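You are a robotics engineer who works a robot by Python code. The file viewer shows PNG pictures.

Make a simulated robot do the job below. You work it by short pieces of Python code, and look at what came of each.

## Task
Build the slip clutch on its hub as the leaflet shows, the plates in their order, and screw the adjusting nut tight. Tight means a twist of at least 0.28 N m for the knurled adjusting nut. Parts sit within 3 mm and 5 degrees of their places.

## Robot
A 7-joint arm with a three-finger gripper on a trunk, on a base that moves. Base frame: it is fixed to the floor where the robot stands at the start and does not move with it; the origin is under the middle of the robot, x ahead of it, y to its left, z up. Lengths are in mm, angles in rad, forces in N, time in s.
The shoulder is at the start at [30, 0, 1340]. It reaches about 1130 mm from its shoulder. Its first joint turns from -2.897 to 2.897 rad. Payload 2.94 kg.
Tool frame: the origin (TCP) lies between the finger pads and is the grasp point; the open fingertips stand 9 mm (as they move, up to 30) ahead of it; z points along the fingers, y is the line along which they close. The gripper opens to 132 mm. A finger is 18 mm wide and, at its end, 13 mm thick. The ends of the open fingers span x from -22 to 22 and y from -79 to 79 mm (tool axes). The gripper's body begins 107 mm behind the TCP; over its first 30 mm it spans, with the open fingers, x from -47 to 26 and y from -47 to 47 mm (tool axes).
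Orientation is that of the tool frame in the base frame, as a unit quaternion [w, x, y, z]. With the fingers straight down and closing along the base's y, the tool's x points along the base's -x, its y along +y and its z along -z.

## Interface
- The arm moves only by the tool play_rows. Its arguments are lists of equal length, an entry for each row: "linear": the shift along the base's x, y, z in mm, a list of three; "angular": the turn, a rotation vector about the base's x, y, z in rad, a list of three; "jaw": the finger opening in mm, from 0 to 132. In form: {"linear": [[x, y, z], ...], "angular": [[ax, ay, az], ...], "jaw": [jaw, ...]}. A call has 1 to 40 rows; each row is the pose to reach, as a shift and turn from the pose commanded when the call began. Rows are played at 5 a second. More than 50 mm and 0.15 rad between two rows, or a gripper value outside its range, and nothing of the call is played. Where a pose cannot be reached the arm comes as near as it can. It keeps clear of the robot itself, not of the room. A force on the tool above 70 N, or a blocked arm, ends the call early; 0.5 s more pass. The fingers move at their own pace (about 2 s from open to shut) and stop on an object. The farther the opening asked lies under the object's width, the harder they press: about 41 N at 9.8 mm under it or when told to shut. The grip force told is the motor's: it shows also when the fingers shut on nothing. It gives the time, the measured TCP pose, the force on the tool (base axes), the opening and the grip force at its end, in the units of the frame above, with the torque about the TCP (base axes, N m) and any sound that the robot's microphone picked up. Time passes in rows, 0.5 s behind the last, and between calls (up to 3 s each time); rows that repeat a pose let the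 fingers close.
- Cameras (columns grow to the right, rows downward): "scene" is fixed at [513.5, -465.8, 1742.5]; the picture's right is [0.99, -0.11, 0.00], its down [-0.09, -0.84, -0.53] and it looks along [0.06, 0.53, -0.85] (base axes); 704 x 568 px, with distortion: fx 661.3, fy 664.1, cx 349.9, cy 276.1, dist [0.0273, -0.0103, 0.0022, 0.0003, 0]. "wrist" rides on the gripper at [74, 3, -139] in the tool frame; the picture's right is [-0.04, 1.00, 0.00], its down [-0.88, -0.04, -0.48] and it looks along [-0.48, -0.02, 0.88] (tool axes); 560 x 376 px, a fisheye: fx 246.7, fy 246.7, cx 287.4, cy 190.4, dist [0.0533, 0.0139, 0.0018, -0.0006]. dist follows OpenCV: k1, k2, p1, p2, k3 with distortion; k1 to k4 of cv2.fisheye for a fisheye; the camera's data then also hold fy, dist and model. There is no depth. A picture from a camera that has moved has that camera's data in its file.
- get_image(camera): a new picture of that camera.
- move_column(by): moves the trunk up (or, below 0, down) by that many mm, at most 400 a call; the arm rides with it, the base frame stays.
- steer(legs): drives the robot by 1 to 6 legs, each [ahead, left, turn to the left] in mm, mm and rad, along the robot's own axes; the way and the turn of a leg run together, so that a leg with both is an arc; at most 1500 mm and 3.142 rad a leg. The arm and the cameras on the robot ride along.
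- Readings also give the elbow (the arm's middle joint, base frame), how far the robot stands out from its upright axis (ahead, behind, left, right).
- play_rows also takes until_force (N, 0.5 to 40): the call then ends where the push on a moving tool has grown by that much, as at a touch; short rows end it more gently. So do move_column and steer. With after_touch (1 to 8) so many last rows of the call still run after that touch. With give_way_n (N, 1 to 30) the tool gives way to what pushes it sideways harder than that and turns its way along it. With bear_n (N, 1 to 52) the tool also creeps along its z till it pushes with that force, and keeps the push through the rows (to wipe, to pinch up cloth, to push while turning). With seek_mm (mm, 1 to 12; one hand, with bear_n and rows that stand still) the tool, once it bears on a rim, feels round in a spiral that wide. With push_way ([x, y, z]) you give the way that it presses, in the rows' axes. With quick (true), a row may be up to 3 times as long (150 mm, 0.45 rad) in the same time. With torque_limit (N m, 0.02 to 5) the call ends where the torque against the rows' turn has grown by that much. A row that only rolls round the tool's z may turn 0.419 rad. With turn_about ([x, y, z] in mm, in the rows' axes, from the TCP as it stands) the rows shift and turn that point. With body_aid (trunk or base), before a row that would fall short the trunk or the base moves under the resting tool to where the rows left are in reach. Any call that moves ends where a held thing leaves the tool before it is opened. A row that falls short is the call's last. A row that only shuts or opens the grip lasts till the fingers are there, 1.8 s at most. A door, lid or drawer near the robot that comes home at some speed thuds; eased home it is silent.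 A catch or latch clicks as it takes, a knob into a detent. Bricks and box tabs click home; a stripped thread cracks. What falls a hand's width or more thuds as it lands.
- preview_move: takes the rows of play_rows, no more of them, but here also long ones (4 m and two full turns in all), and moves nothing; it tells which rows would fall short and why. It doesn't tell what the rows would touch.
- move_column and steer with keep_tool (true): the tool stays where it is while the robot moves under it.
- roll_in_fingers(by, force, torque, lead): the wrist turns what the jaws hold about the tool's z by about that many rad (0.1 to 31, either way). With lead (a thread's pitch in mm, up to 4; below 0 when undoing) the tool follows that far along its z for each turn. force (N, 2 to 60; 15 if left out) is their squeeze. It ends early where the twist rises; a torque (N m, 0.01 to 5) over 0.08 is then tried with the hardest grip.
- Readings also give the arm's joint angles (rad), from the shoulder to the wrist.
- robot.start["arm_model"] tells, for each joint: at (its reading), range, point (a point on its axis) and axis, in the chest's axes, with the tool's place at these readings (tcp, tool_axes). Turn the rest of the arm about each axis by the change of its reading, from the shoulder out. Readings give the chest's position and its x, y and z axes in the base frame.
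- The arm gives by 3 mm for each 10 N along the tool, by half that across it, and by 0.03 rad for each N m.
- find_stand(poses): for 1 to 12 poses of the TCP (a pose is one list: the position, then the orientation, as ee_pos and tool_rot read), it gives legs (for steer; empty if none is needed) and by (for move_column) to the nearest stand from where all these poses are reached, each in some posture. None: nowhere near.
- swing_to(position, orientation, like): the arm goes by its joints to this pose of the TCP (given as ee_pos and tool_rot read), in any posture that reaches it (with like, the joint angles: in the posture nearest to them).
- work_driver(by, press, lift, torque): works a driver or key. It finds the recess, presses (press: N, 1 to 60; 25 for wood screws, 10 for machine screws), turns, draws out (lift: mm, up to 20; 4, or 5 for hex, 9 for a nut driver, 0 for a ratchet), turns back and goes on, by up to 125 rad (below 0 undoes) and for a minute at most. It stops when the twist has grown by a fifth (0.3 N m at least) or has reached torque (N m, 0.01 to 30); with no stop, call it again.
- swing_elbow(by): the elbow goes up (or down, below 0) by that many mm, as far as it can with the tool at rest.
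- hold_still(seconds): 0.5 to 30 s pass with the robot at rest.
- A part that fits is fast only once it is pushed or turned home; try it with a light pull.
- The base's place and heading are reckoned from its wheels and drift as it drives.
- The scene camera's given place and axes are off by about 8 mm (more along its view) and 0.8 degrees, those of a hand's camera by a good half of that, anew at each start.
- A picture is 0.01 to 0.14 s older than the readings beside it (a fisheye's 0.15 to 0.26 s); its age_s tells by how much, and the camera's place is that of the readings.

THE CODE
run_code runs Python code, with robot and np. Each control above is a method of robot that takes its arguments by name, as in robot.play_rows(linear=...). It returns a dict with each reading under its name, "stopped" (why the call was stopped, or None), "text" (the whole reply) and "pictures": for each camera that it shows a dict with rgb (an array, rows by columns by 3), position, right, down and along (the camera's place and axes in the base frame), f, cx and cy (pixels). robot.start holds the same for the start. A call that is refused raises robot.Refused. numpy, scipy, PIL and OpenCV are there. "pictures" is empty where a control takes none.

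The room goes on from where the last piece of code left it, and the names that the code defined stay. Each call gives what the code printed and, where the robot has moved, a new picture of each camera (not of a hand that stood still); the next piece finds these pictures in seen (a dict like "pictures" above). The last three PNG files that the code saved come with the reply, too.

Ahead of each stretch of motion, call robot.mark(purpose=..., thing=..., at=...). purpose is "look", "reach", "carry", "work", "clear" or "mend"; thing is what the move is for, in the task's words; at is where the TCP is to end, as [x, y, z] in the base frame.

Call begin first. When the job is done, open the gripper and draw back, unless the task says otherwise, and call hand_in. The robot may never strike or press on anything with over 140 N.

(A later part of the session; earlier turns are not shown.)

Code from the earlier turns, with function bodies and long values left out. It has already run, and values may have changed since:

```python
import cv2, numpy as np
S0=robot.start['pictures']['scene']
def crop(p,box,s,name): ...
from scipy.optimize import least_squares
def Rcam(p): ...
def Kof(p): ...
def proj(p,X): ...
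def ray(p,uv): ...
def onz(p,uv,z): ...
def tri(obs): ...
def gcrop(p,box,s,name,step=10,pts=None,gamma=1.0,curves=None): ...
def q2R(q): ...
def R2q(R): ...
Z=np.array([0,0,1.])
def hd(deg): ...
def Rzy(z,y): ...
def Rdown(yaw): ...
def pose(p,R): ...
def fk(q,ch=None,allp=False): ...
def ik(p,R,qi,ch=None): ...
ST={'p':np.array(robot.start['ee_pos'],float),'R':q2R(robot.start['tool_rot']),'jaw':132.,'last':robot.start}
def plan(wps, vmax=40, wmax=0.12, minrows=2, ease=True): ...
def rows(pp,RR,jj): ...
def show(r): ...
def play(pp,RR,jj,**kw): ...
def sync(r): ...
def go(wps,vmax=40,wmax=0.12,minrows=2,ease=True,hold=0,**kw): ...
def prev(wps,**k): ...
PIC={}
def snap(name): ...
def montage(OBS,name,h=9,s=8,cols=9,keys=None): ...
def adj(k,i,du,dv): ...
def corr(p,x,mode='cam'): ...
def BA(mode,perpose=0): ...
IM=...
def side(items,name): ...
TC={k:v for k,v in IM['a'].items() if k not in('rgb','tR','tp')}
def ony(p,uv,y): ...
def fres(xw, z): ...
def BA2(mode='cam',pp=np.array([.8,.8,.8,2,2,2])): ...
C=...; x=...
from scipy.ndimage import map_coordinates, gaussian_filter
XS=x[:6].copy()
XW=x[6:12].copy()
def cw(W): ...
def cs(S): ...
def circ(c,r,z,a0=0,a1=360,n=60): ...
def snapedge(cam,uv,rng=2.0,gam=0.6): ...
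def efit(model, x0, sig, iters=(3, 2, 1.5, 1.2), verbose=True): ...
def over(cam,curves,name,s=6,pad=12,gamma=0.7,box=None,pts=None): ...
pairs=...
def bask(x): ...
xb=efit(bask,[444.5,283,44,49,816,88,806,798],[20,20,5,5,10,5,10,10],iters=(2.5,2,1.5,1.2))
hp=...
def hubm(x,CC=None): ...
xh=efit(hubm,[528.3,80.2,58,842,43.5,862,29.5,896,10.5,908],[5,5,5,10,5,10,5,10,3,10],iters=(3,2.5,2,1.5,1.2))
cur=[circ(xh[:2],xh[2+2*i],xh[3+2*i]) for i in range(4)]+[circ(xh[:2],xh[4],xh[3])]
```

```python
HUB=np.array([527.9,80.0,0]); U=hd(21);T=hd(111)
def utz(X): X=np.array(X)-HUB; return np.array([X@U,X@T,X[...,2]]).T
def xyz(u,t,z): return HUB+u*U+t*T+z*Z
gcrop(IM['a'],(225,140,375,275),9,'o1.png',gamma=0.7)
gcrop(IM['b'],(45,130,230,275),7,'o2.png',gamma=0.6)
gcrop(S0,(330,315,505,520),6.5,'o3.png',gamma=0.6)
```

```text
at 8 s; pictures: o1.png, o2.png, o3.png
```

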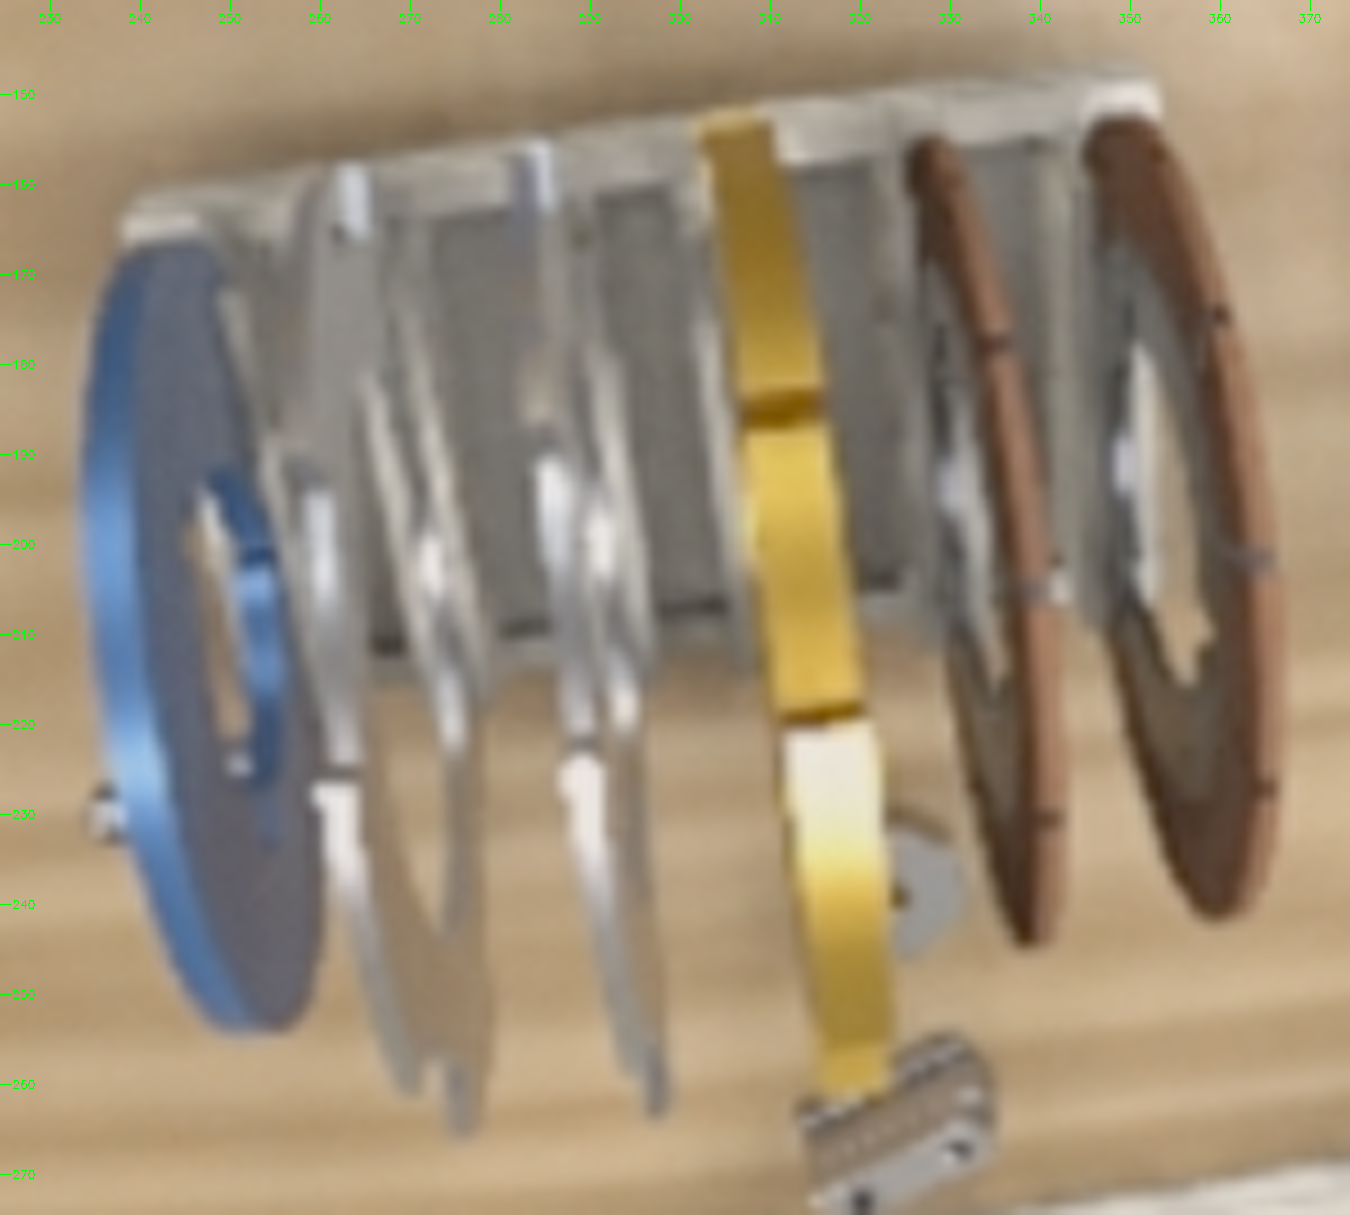

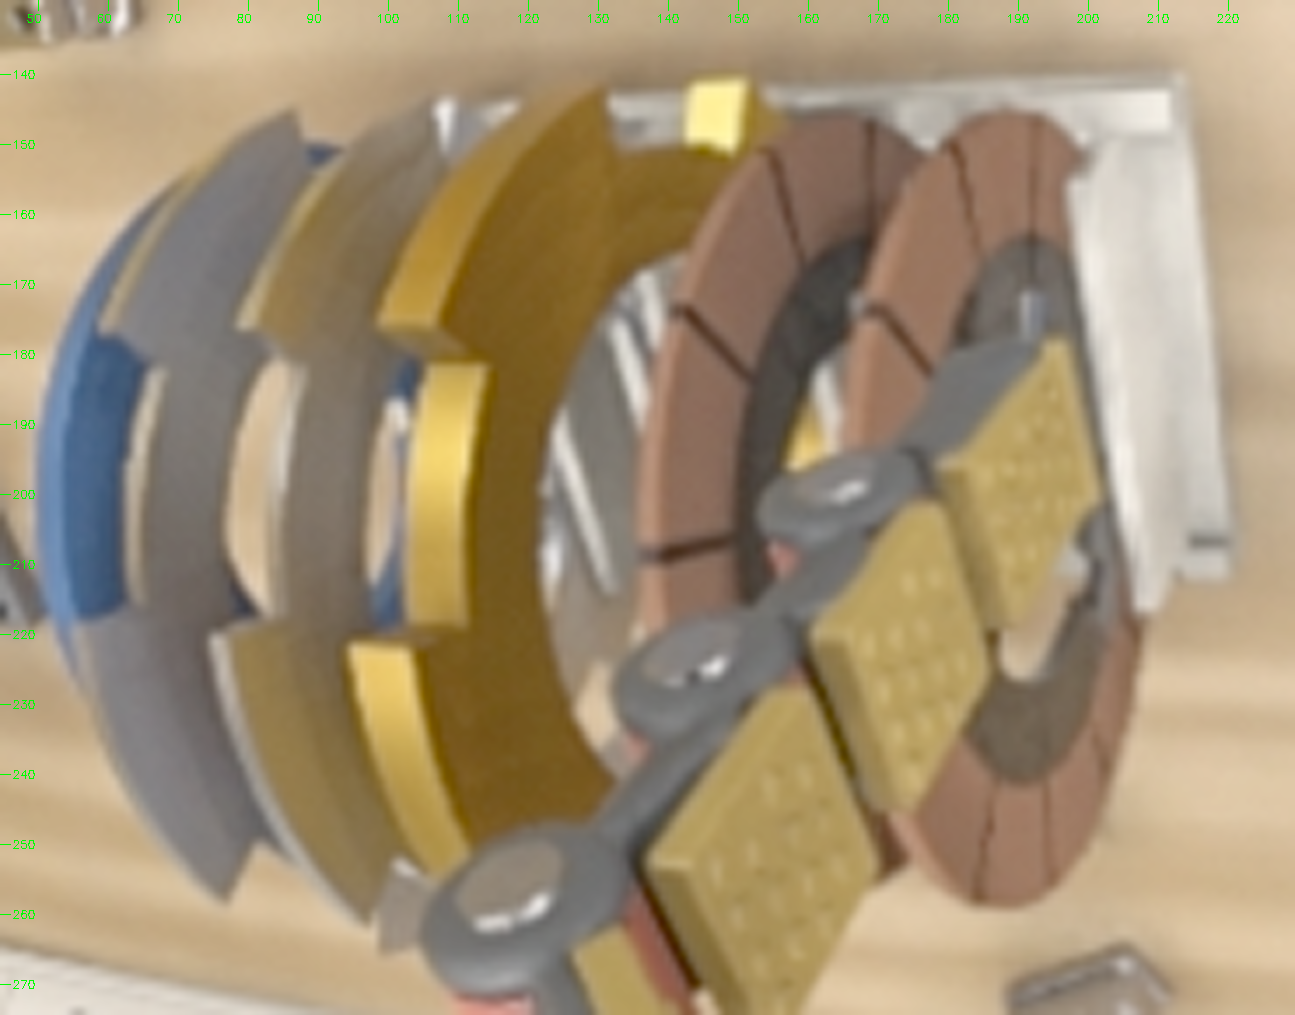

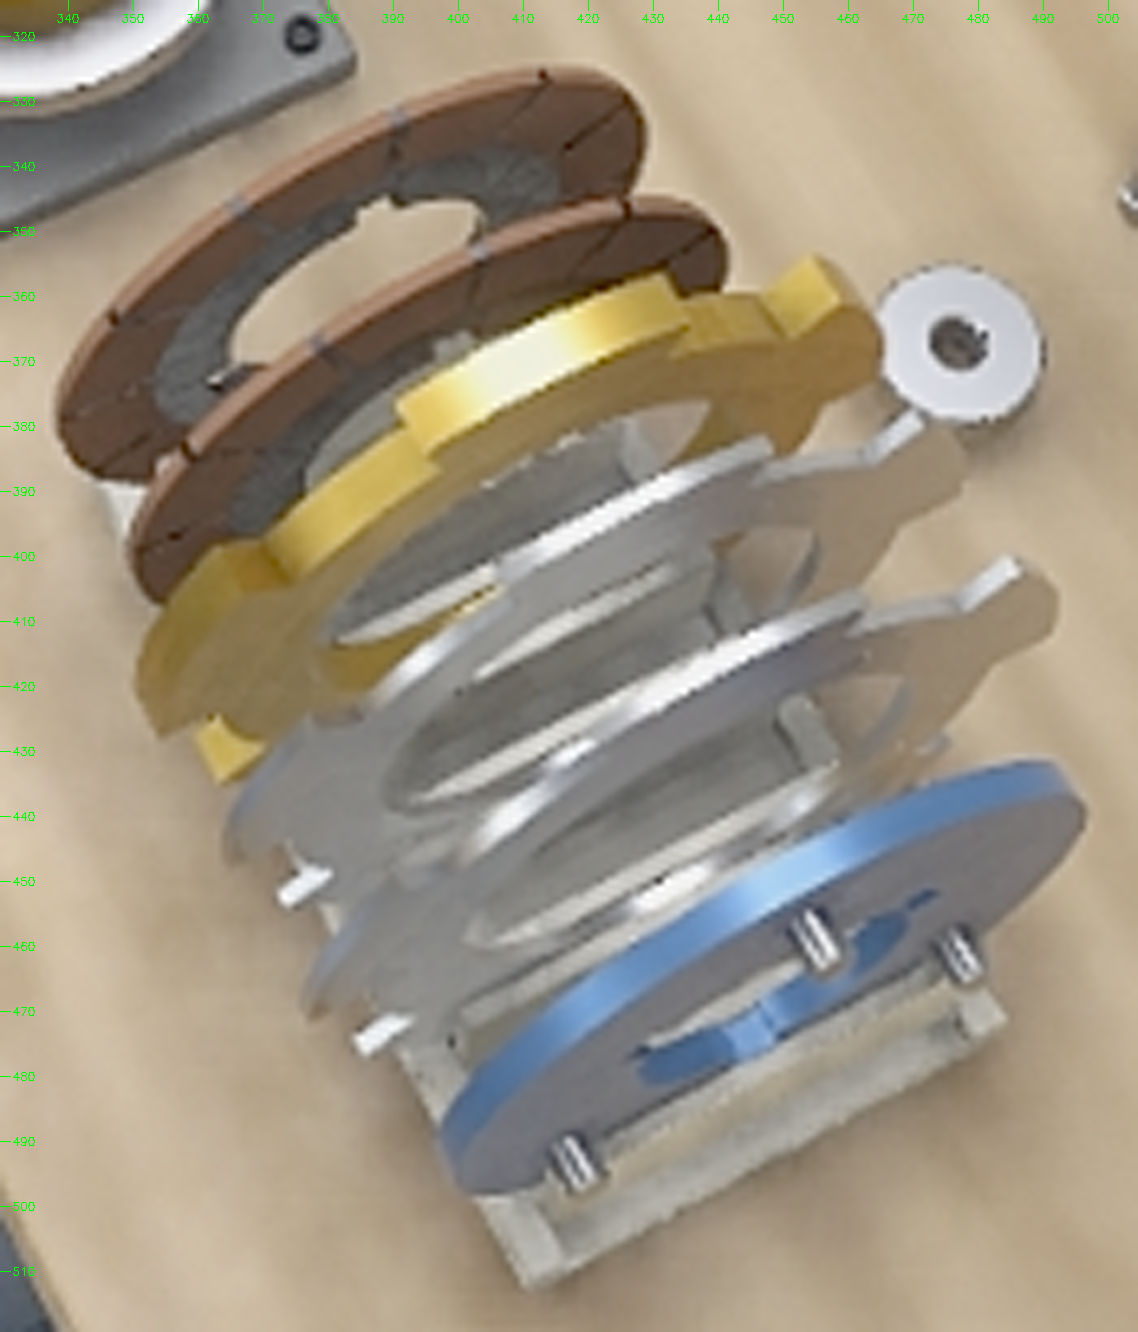

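```python
TCc=corr(TC,XW)
def onx(p,uv,xx):
    d=ray(p,uv)[0]; return p['position']+d*(xx-p['position'][0])/d[0]
for uv in [(190.5,180.8),(187,181),(182,180.7),(176,182.5),(171.5,186),(169,192),(165,196.5),(156,197),(149,201),(146.5,206),(147,212),(140,221),(130,223),(124.5,229),(124,236)]:
    P_=onx(TCc,uv,8.5); print(uv,'thick',round(-P_[1]-66,1),'from tip',round(9-P_[2],1))
for n,o in {'fr1 groove 0':{'s':(390.7,332.3),'a':(365.5,227)},'fr1 -30':{'s':(366,346),'a':(364,201.5)},'fr1 -60':{'s':(347,363),'a':(359.7,174.3),'b':(168,174)},
 'fr2 0':{'s':(403,352.7),'a':(341,230.3)},'fr2 -30':{'s':(378.5,367),'a':(339.5,204.5),'b':(137,208.5)},'fr2 -60':{'s':(358.3,383.7),'a':(335.3,177.5),'b':(141.5,174)},
 'brass top tab near +t':{'s':(390.3,376.3),'a':(321.3,220.3),'b':(103,221.3)},'brass -t':{'s':(394,384),'a':(311.7,221),'b':(94,221.5)},
 'steel1':{'s':(406,402),'a':(289,223.5),'b':(76,220)},'steel2':{'s':(421,426),'a':(262,227),'b':(56.5,218)},'pin top':{'s':(457,462),'a':(234.5,230)}}.items():
    X,e=tri([(C[i],uv) for i,uv in o.items()]); print(n,utz(X).round(1),e)
```

```text
(190.5, 180.8) thick -0.8 from tip 0.6
(187, 181) thick 1.8 from tip 0.6
(182, 180.7) thick 6.0 from tip -0.3
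(176, 182.5) thick 9.5 from tip 2.1
(171.5, 186) thick 10.7 from tip 7.3
(169, 192) thick 8.7 from tip 15.9
(165, 196.5) thick 8.9 from tip 21.8
(156, 197) thick 15.3 from tip 22.0
(149, 201) thick 17.9 from tip 26.8
(146.5, 206) thick 16.4 from tip 32.8
(147, 212) thick 12.5 from tip 39.4
(140, 221) thick 12.2 from tip 48.4
(130, 223) thick 17.7 from tip 50.3
(124.5, 229) thick 18.0 from tip 55.8
(124, 236) thick 14.6 from tip 61.7
fr1 groove 0 [  23.6 -147.6  949.4] [array([-0. , -0.1]), array([-0.1, -0. ])]
fr1 -30 [ -14.9 -148.   942.4] [array([0. , 0.3]), array([0.3, 0.1])]
fr1 -60 [ -45.8 -148.8  920.2] [array([-0.4,  0.2]), array([-0.2,  0.5]), array([ 0.2, -0.1])]
fr2 0 [  22.9 -183.2  950.3] [array([0. , 0.4]), array([0.3, 0.1])]
fr2 -30 [ -15.5 -183.5  943.7] [array([-0.6,  0.4]), array([-0.1,  0.6]), array([0.4, 0.1])]
fr2 -60 [ -45.6 -183.2  919.4] [array([-0.2,  0.3]), array([0.1, 0.3]), array([0.1, 0. ])]
brass top tab near +t [ -14.2 -212.3  970.9] [array([-0.5,  0.2]), array([-0.4, -0.3]), array([0.4, 1. ])]
brass -t [ -15.1 -224.2  972. ] [array([-0.3,  0.2]), array([-0.1,  0.2]), array([0.2, 0.1])]
steel1 [ -14.2 -252.7  971.3] [array([-0.7,  1. ]), array([0.3, 0.7]), array([0.4, 0.4])]
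steel2 [ -13.2 -288.   970.3] [array([-0.9,  1.3]), array([0.4, 0.5]), array([0.4, 0.9])]
pin top [  13.1 -338.6  933.8] [array([-0.4,  1. ]), array([0.6, 0.6])]
at 8 s; pictures: none, as the robot has not moved
```

```python
def ext(w):
    s=(w/2-16.7)/67; return 30-67*(1-np.sqrt(1-s*s))
def baskW(W):
    def m(x):
        c=x[:2];z=x[2]
        return [(W,circ(c,45,z+21)),(W,circ(c,50.3,z+21,140,310,30)),(W,circ(c,45,z,10,110,20)),(W,circ(c,88,z+10.5,-28,2,10)),(W,circ(c,88,z+10.5,42,72,10)),(W,circ(c,88,z+10.5,185,220,10)),(W,circ(c,88,z+10.5,260,290,10))]
    return m
Wc=cw(IM['c']); xb2=efit(baskW(Wc),[445,286,796],[10,10,10],iters=(2.5,2,1.5,1.2))
robot.mark(purpose='reach',thing='clutch basket',at=[float(xb2[0]),float(xb2[1]),829])
r=go([((xb2[0],xb2[1],866),Rdown(41),110)],vmax=25); W,S=snap('d'); Wd=cw(W)
xb3=efit(baskW(Wd),xb2,[10,10,10],iters=(3,2,1.5,1.2)); over(Wd,[P for c,P in baskW(Wd)(xb3)],'o1.png',pad=25)
```

```text
fit [442.7 285.2 803.4] sd [0.1 0.1 0.3] med 0.3531124118383509
t 9.4 pos [442.5, 286.8, 867.6] F [0.8, -0.5, -0.5] T [0.0, 0.03, -0.01] w 109.9 g 0.0 stop None
   q [-0.606, 0.593, 0.777, 1.52, -0.003, 0.244, -0.106] cmd-meas [ 0.2 -1.6 -1.6] [ 0.07  0.15 -0.07]
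   > joints allow a turn about the tool's z of: [2.967, -2.793]
fit [443.  284.5 800.5] sd [0.1 0.1 0.3] med 0.2967070623713706
at 9 s; pictures: scene, wrist, o1.png
```

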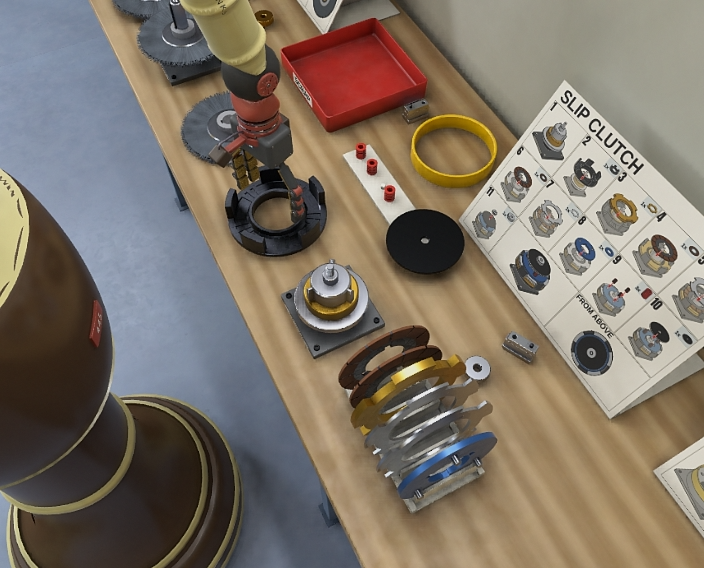

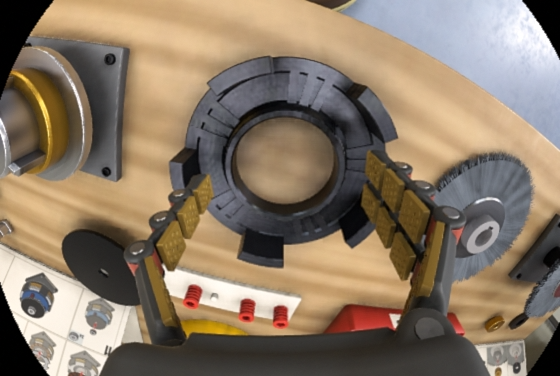

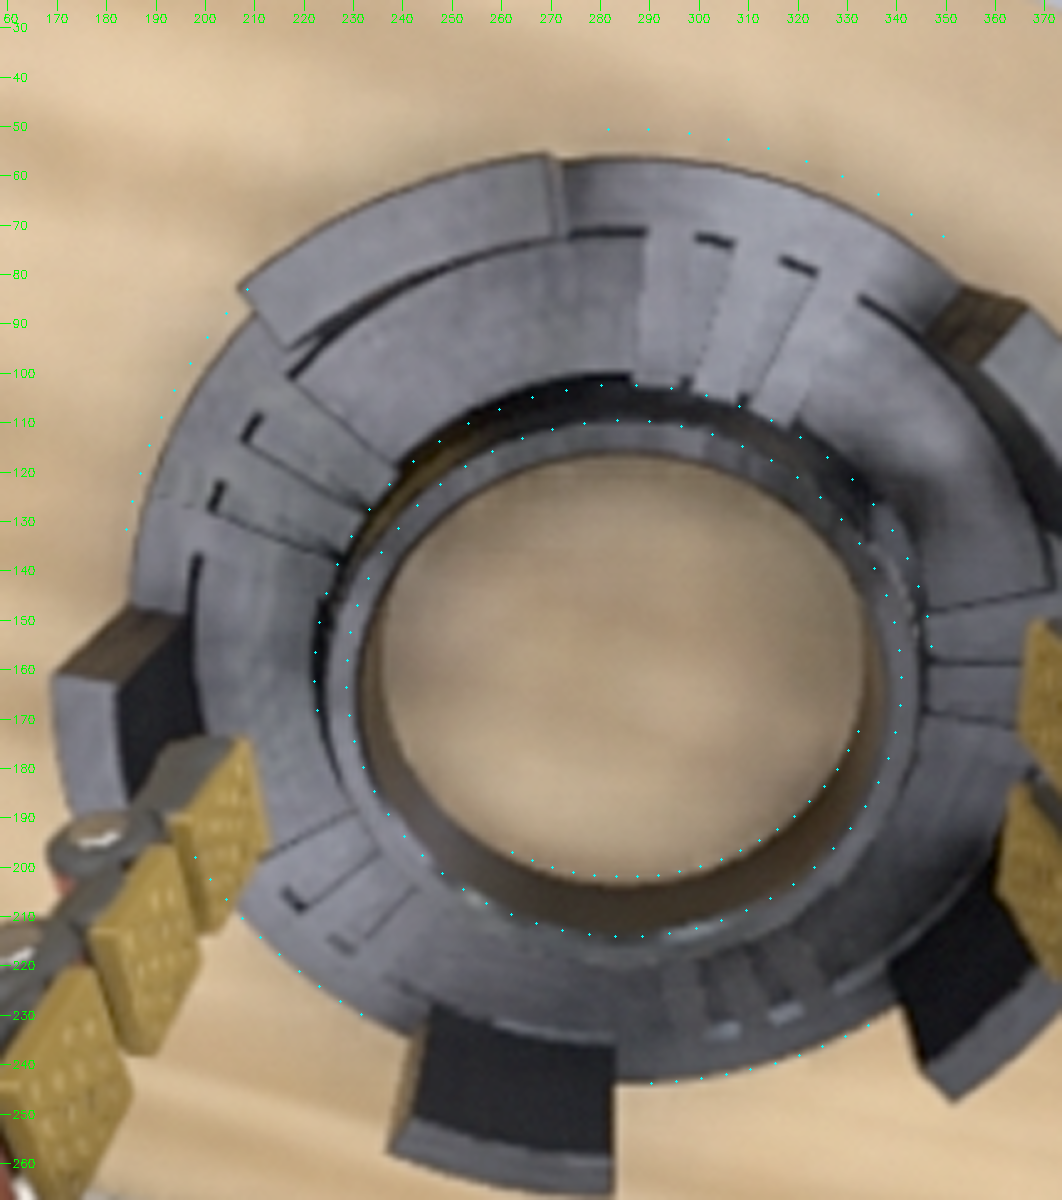

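```python
def pfit(cam,groups,model,x0,sig):
    # groups: list of pixel lists; model(x)-> list of dense 3D curves
    x0=np.array(x0,float)
    def f(x):
        r=[]
        for g,P in zip(groups,model(x)):
            uv=proj(cam,P)
            for q in np.array(g,float):
                k=min(max(np.argmin(((uv-q)**2).sum(1)),0),len(uv)-2); t=uv[k+1]-uv[k]; t/=np.linalg.norm(t); r.append(((q-uv[k])@[-t[1],t[0]])/0.4)
        return np.r_[r,(x-x0)/np.array(sig)]
    r=least_squares(f,x0,loss='soft_l1',diff_step=None,x_scale=1.0); print('pfit',r.x.round(1),'res',(r.fun[:-len(x0)]*0.4).round(1)); return r.x
g=[[(290,56.7),(320,63),(345,78),(186,140),(196,109),(290,243.5),(320,237.5),(225,221)],[(283,116),(231,165),(285,214),(338,160)],[(283,109.5),(225,165),(285,219.5),(344,160)],[(283,203.5),(235.5,160),(333.5,155)]]
xb4=pfit(Wd,g,lambda x:[circ(x,x[3],x[2]+x[6],n=360),circ(x,x[4],x[2]+21,n=360),circ(x,x[5],x[2]+21,n=360),circ(x,x[4],x[2],n=360)],[444,286,797,88,45,50.3,10],[10,10,10,.5,.3,.4,1])
for uv in [(207,83),(269.5,55.5),(169.5,160.5),(237,257.5),(282.5,266.5),(351.5,247.5),(366.5,87)]:
    P_=onz(Wd,uv,xb4[2]+41)[0]-np.r_[xb4[:2],0]; print(round(np.hypot(*P_[:2]),1),round(np.degrees(np.arctan2(P_[1],P_[0])),1))
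```

```text
pfit [447.6 287.8 793.3  89.2  44.8  49.9   8.9] res [ 0.6  0.3 -1.1  0.4  0.   0.1 -0.  -2.9 -0.3 -0.1 -0.8  0.2 -0.4 -0.1  0.1  0.1  0.4  0.2 -0.2]
89.2 -106.0
89.3 -135.5
90.5 -62.4
91.6 9.4
91.0 37.2
91.6 80.5
89.5 -180.0
at 9 s; pictures: none, as the robot has not moved
```

```python
r=go([((447,286,845),None,110),((447,286,826),None,110)],vmax=12,until_force=8)
if not r['stopped']:
    r=play([ST['p']]*3,[ST['R']]*3,[86]*3)
W,S=snap('e')
```

```text
t 11.4 pos [448.5, 287.3, 828.2] F [0.0, 1.3, 4.1] T [0.02, 0.09, 0.06] w 110.6 g 1.9 stop None
   q [-0.6, 0.688, 0.782, 1.449, 0.007, 0.216, -0.122] cmd-meas [-1.5 -1.3 -2.2] [-0.04  0.11 -0.07]
   > joints allow a turn about the tool's z of: [2.967, -2.793]
t 13.2 pos [448.4, 285.9, 831.0] F [-4.0, 1.6, 13.8] T [0.23, 0.13, 0.14] w 102.5 g 41.2 stop None
   q [-0.6, 0.682, 0.78, 1.45, 0.003, 0.222, -0.119] cmd-meas [-1.4  0.1 -5. ] [-0.04  0.11  0.14]
   > mean force: [-0.56, 0.31, 9.68]
   > joints allow a turn about the tool's z of: [2.967, -2.793]
at 13 s; pictures: scene, wrist
```

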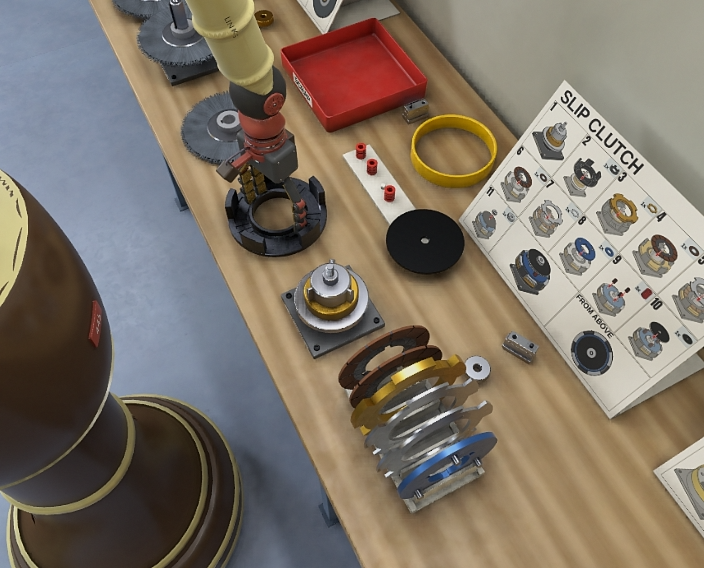

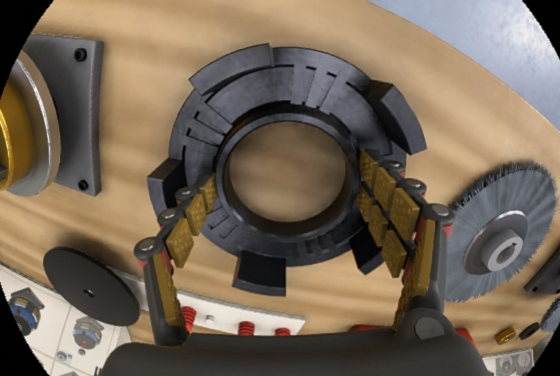

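```python
gcrop(PIC['e'][0],(135,35,440,305),4.3,'o1.png',gamma=0.6)
gcrop(PIC['e'][1],(210,130,345,265),8,'o2.png',gamma=0.6)
```

```text
at 13 s; pictures: o1.png, o2.png
```

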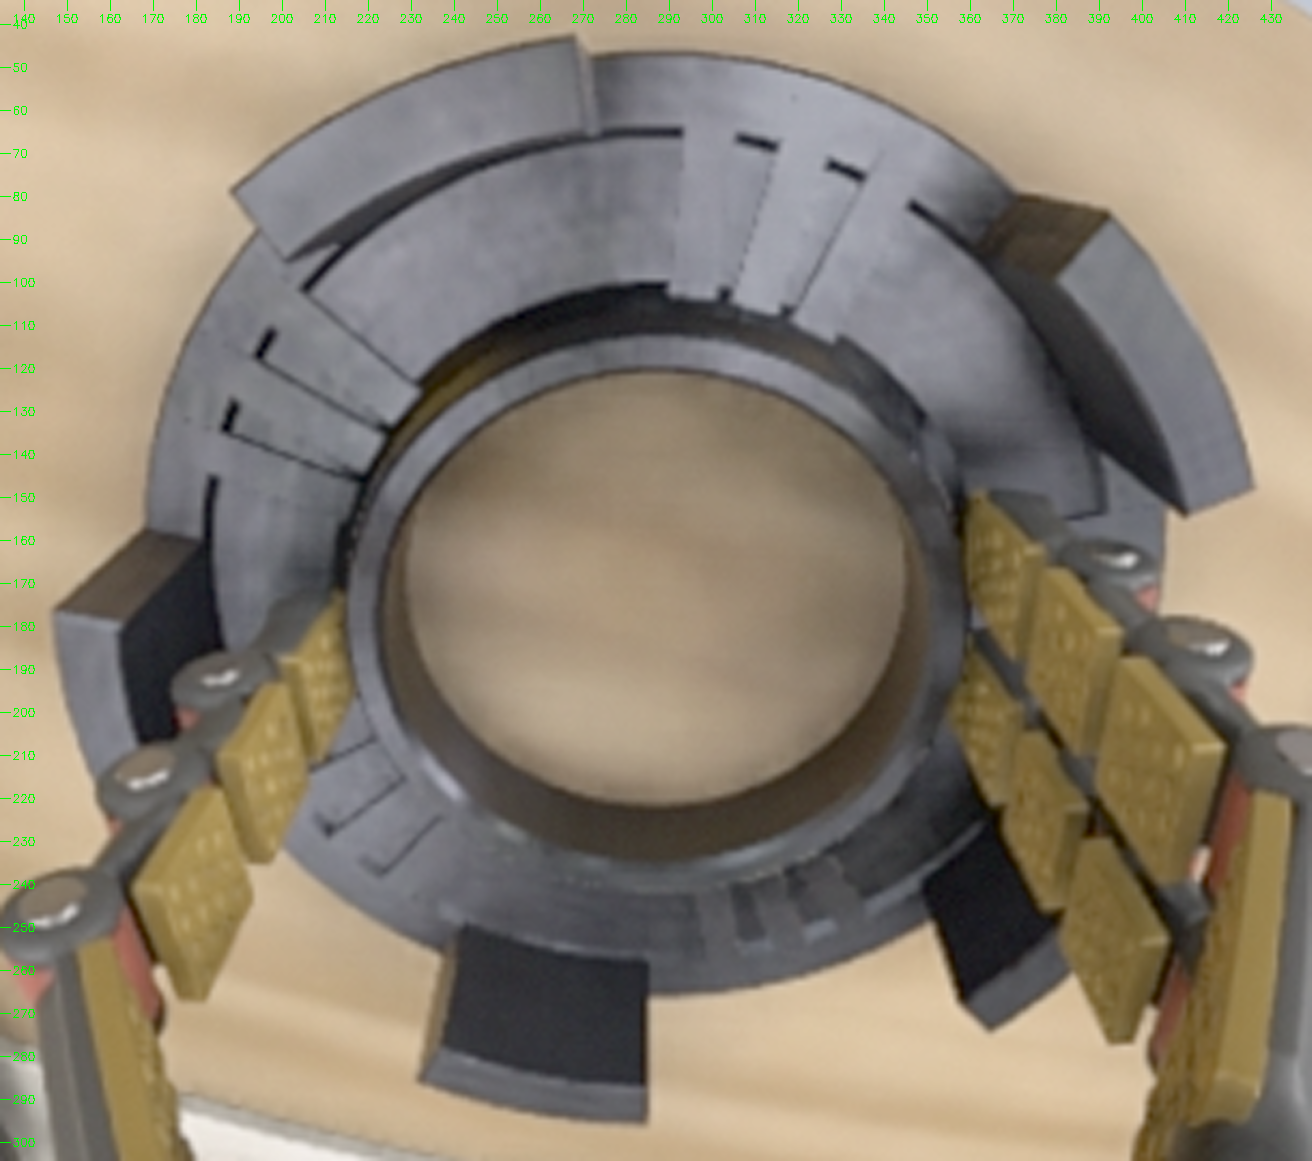

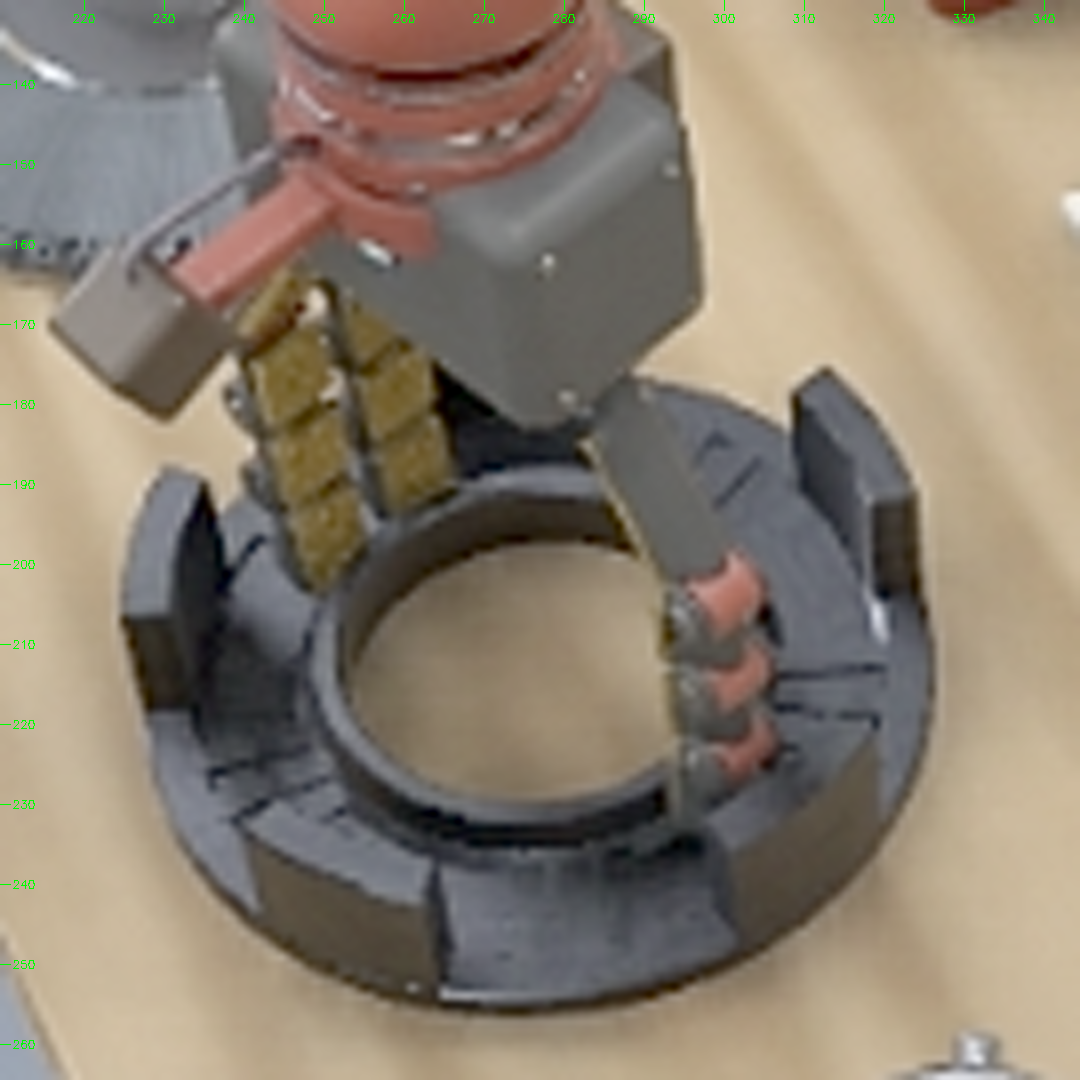

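```python
robot.mark(purpose='carry',thing='clutch basket',at=[528,80,877])
r=go([((447,286,845),None,86),((449,282,880),None,86)],vmax=18,hold=2)
W,S=snap('f')
```

```text
t 15.1 pos [448.0, 282.5, 881.2] F [-0.4, 0.3, -18.5] T [0.02, -0.03, 0.0] w 102.0 g 40.8 stop None
   q [-0.593, 0.564, 0.77, 1.538, 0.002, 0.265, -0.124] cmd-meas [ 1.  -0.5 -1.2] [ 0.04 -0.11  0.04]
   > mean force: [0.33, -0.51, -19.48]
   > joints allow a turn about the tool's z of: [3.142, -2.793]
at 15 s; pictures: scene, wrist
```

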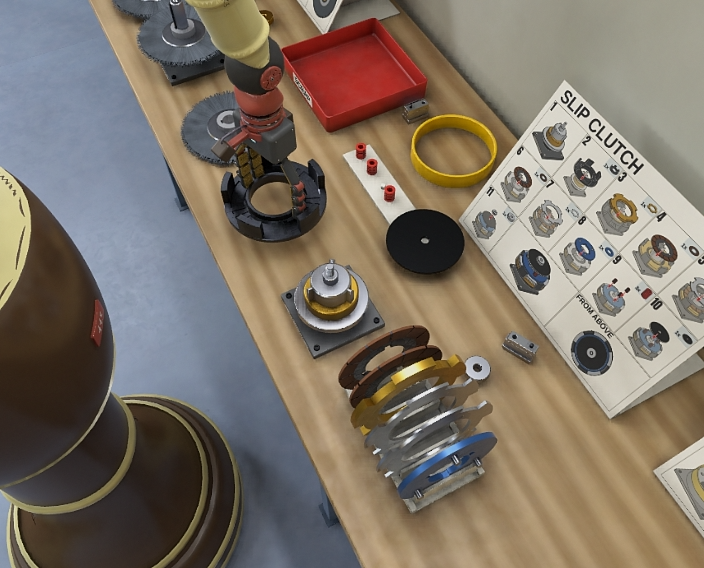

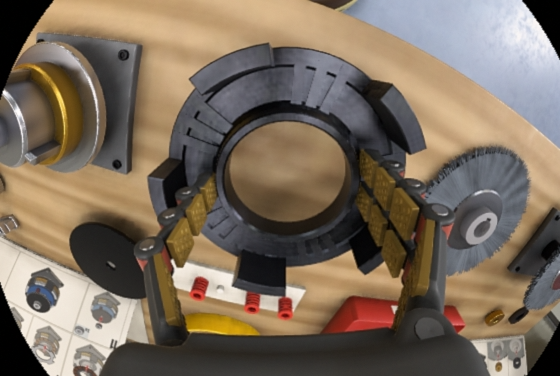

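```python
r=go([((456,262,950),None,86),((490,175,988),None,86),((526,84,982),None,86),((527.5,79.5,945),None,86)],vmax=22,hold=1)
W,S=snap('g'); gcrop(W,(190,80,390,260),6,'o1.png',gamma=0.7)
```

```text
t 19.0 pos [527.3, 81.4, 946.7] F [-0.6, 0.0, -19.2] T [0.03, 0.02, -0.01] w 102.0 g 41.3 stop None
   q [-0.159, 0.428, 0.74, 1.621, 0.002, 0.346, -0.557] cmd-meas [ 0.2 -1.9 -1.7] [0.   0.   0.04]
   > joints allow a turn about the tool's z of: [3.491, -2.443]
at 19 s; pictures: scene, wrist, o1.png
```

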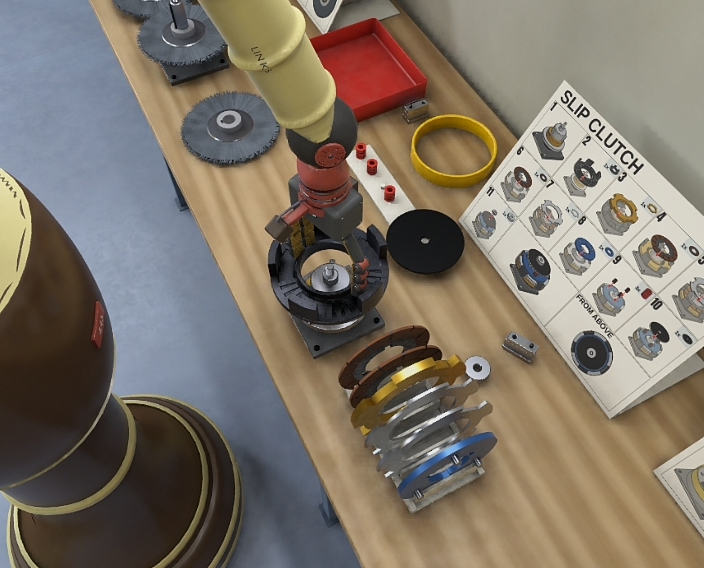

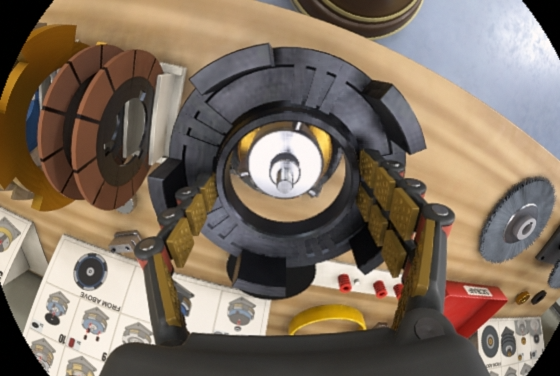

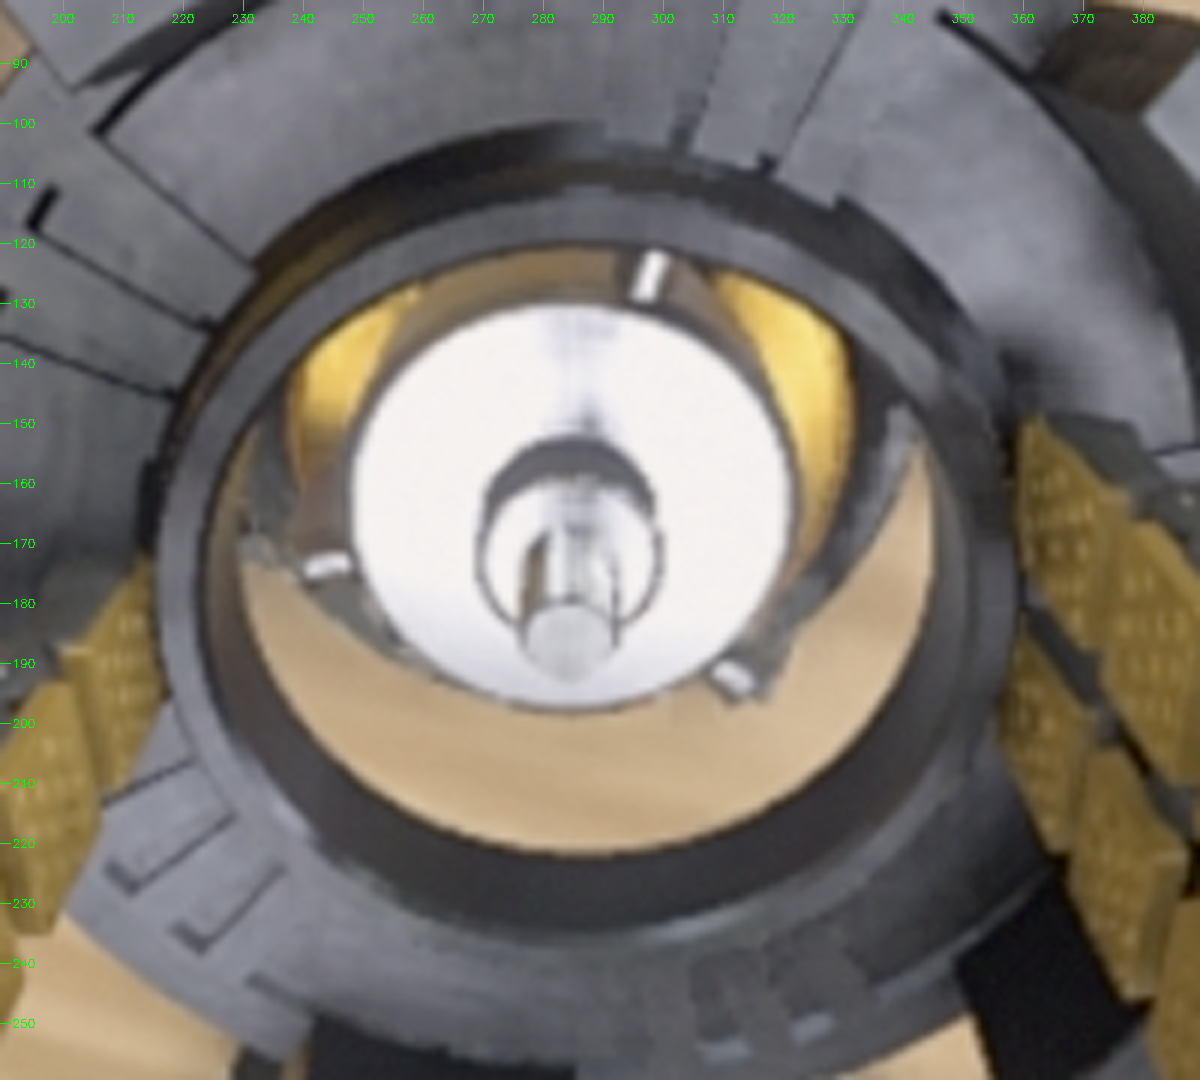

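```python
Wg=cw(W); tp=Wg['tp']
xa=efit(lambda x:[(Wg,circ(x,29.7,x[2])),(Wg,circ(x,4.6,x[2]+36.5,n=16))],[527.5,80,894.5],[10,10,1.5],iters=(3,2,1.2))
xc=efit(lambda x:[(Wg,circ(x,45,x[2]+21,120,320)),(Wg,circ(x,45,x[2],-30,110))],[tp[0],tp[1],tp[2]-35],[10,10,1.5],iters=(2.5,2,1.2))
print(tp,xa-xc)
over(Wg,[circ(xa,29.7,xa[2]),circ(xa,4.6,xa[2]+36.5,n=16),circ(xc,45,xc[2]+21),circ(xc,45,xc[2])],'o1.png')
gcrop(W,(20,25,190,230),6,'o2.png',gamma=0.6)
```

```text
fit [529.2  81.  895.6] sd [0.2 0.1 0.4] med 0.25039371582067116
fit [529.   83.3 908.8] sd [0.1 0.1 0.2] med 0.17200261852827528
[527.3  81.4 946.7] [  0.155  -2.341 -13.212]
at 19 s; pictures: o1.png, o2.png
```

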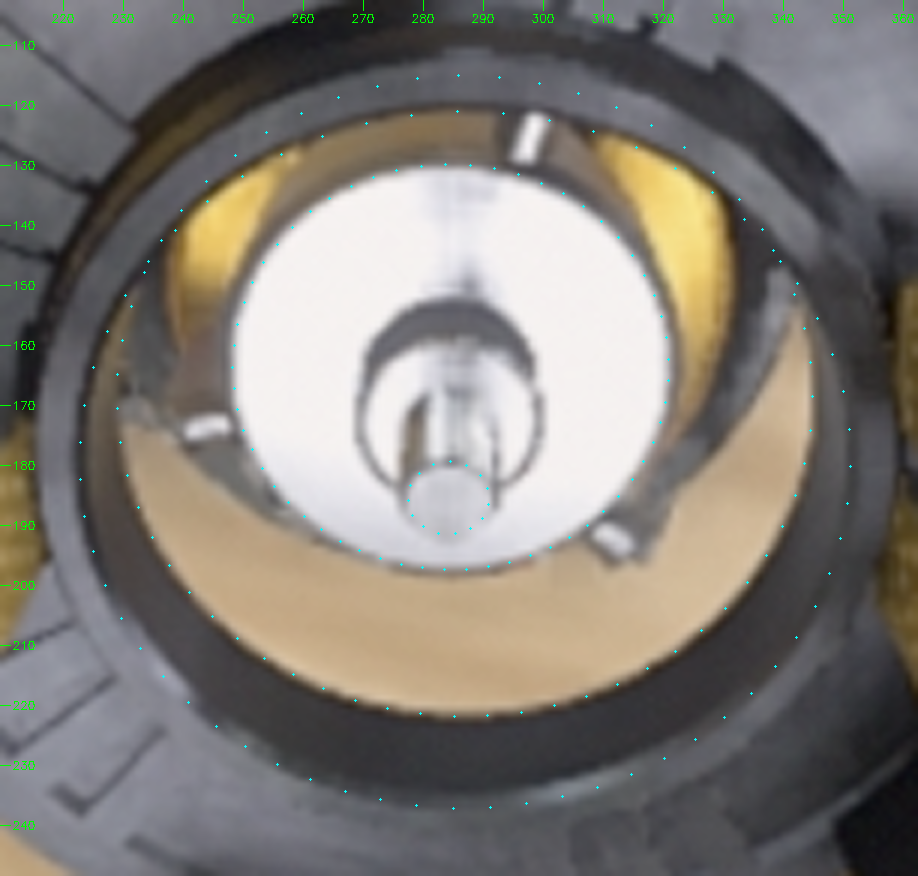

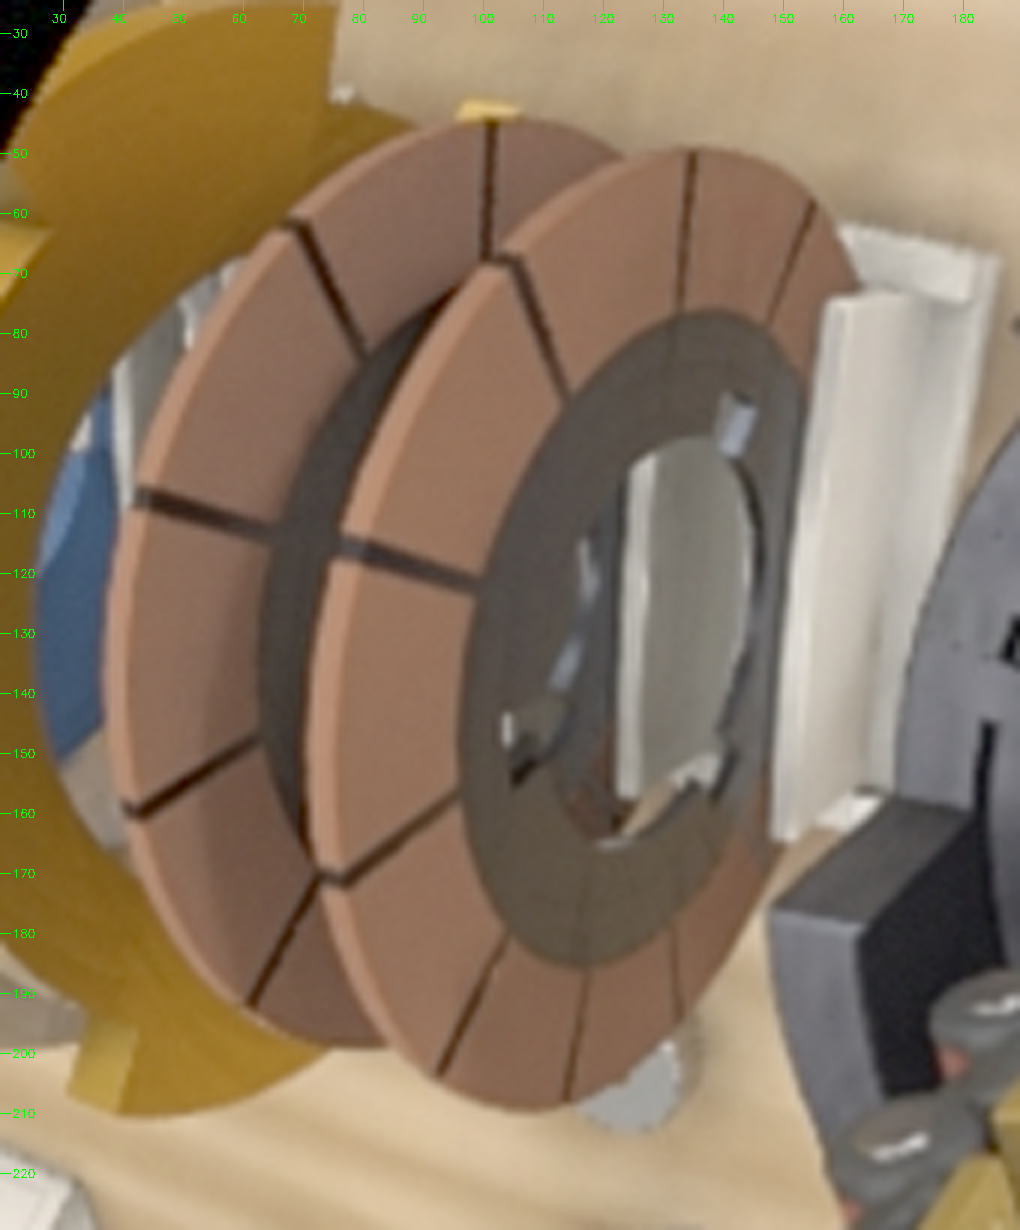

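```python
g=[[(285,119.8),(223.8,178),(350.5,175),(285,234.3),(250,129.5),(320,127.5)],[(285,221.7),(229.5,165),(345,165),(250,209.5),(320,210.5)]]
xc=pfit(Wg,g,lambda x:[circ(x,x[4],x[2]+x[3],n=360),circ(x,x[4],x[2],n=360)],[528,82,911.3,21,45],[10,10,1,3,1])
xc=efit(lambda x:[(Wg,circ(x,x[4],x[2]+x[3],120,320)),(Wg,circ(x,x[4],x[2],-30,110))],xc,[10,10,1,3,1],iters=(1.2,1))
print(xa[:2]-xc[:2])
```

```text
pfit [527.8  82.4 911.1  17.8  44.4] res [-0.4 -0.1  0.  -0.   0.6  0.2  0.4 -0.4  0.   0.3 -1.2]
fit [528.2  82.9 911.1  18.9  44.3] sd [0.3 0.3 1.  0.4 0.3] med 0.11637932576554084
[ 0.975 -1.943]
at 19 s; pictures: none, as the robot has not moved
```

```python
p=ST['p']+np.array([0.8,-2.0,0])
r=go([(np.r_[p[:2],930],None,86),(np.r_[p[:2],870],None,86)],vmax=6,until_force=12)
W,S=snap('h')
```

```text
t 22.6 pos [528.8, 77.8, 882.3] F [1.0, 1.4, -19.8] T [-0.01, 0.0, -0.02] w 102.0 g 41.2 stop stopped in row 14: the force on the tool changed by as much as was asked; the commanded pose now lies on the row's line, as far along as the tool got
   q [-0.154, 0.559, 0.775, 1.536, 0.003, 0.265, -0.564] cmd-meas [ -0.5  -0.3 -12.3] [0.   0.   0.04]
   > joints allow a turn about the tool's z of: [3.491, -2.443]
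   > stopped in row 14: the force on the tool changed by as much as was asked; the commanded pose now lies on the row's line, as far along as the tool got
at 23 s; pictures: scene, wrist
```

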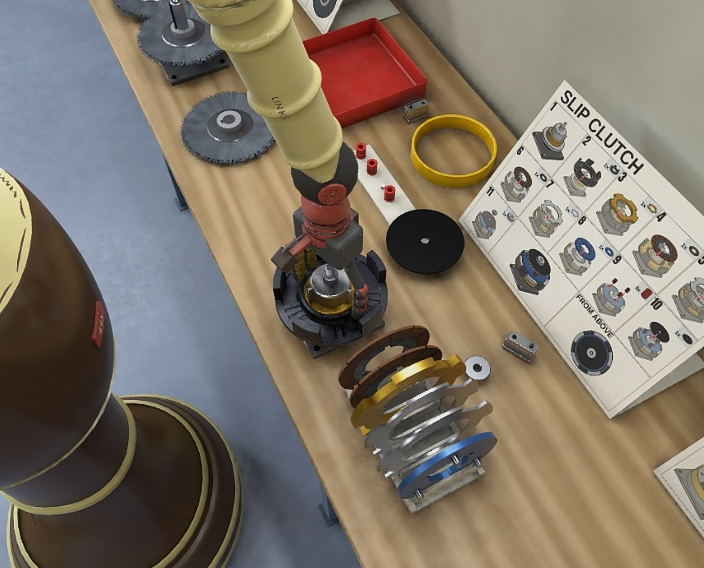

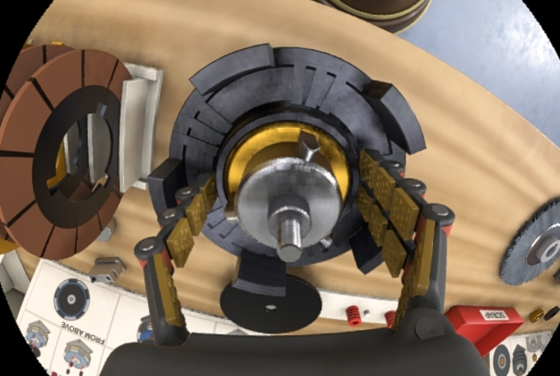

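```python
p=ST['p'].copy()
r=go([(p-Z*6,None,86)],vmax=2,ease=False,hold=2)
W,S=snap('h'); gcrop(W,(190,90,390,275),6,'o1.png',gamma=0.7)
```

```text
t 23.7 pos [528.8, 77.8, 882.3] F [-2.6, 1.4, -2.6] T [0.16, 0.15, 0.05] w 102.0 g 40.7 stop None
   q [-0.154, 0.565, 0.771, 1.531, 0.0, 0.269, -0.56] cmd-meas [ 0.  0. -6.] [ 0.  0. -0.]
   > mean force: [-1.32, -0.12, -2.73]
   > joints allow a turn about the tool's z of: [3.491, -2.443]
at 24 s; pictures: scene, wrist, o1.png
```

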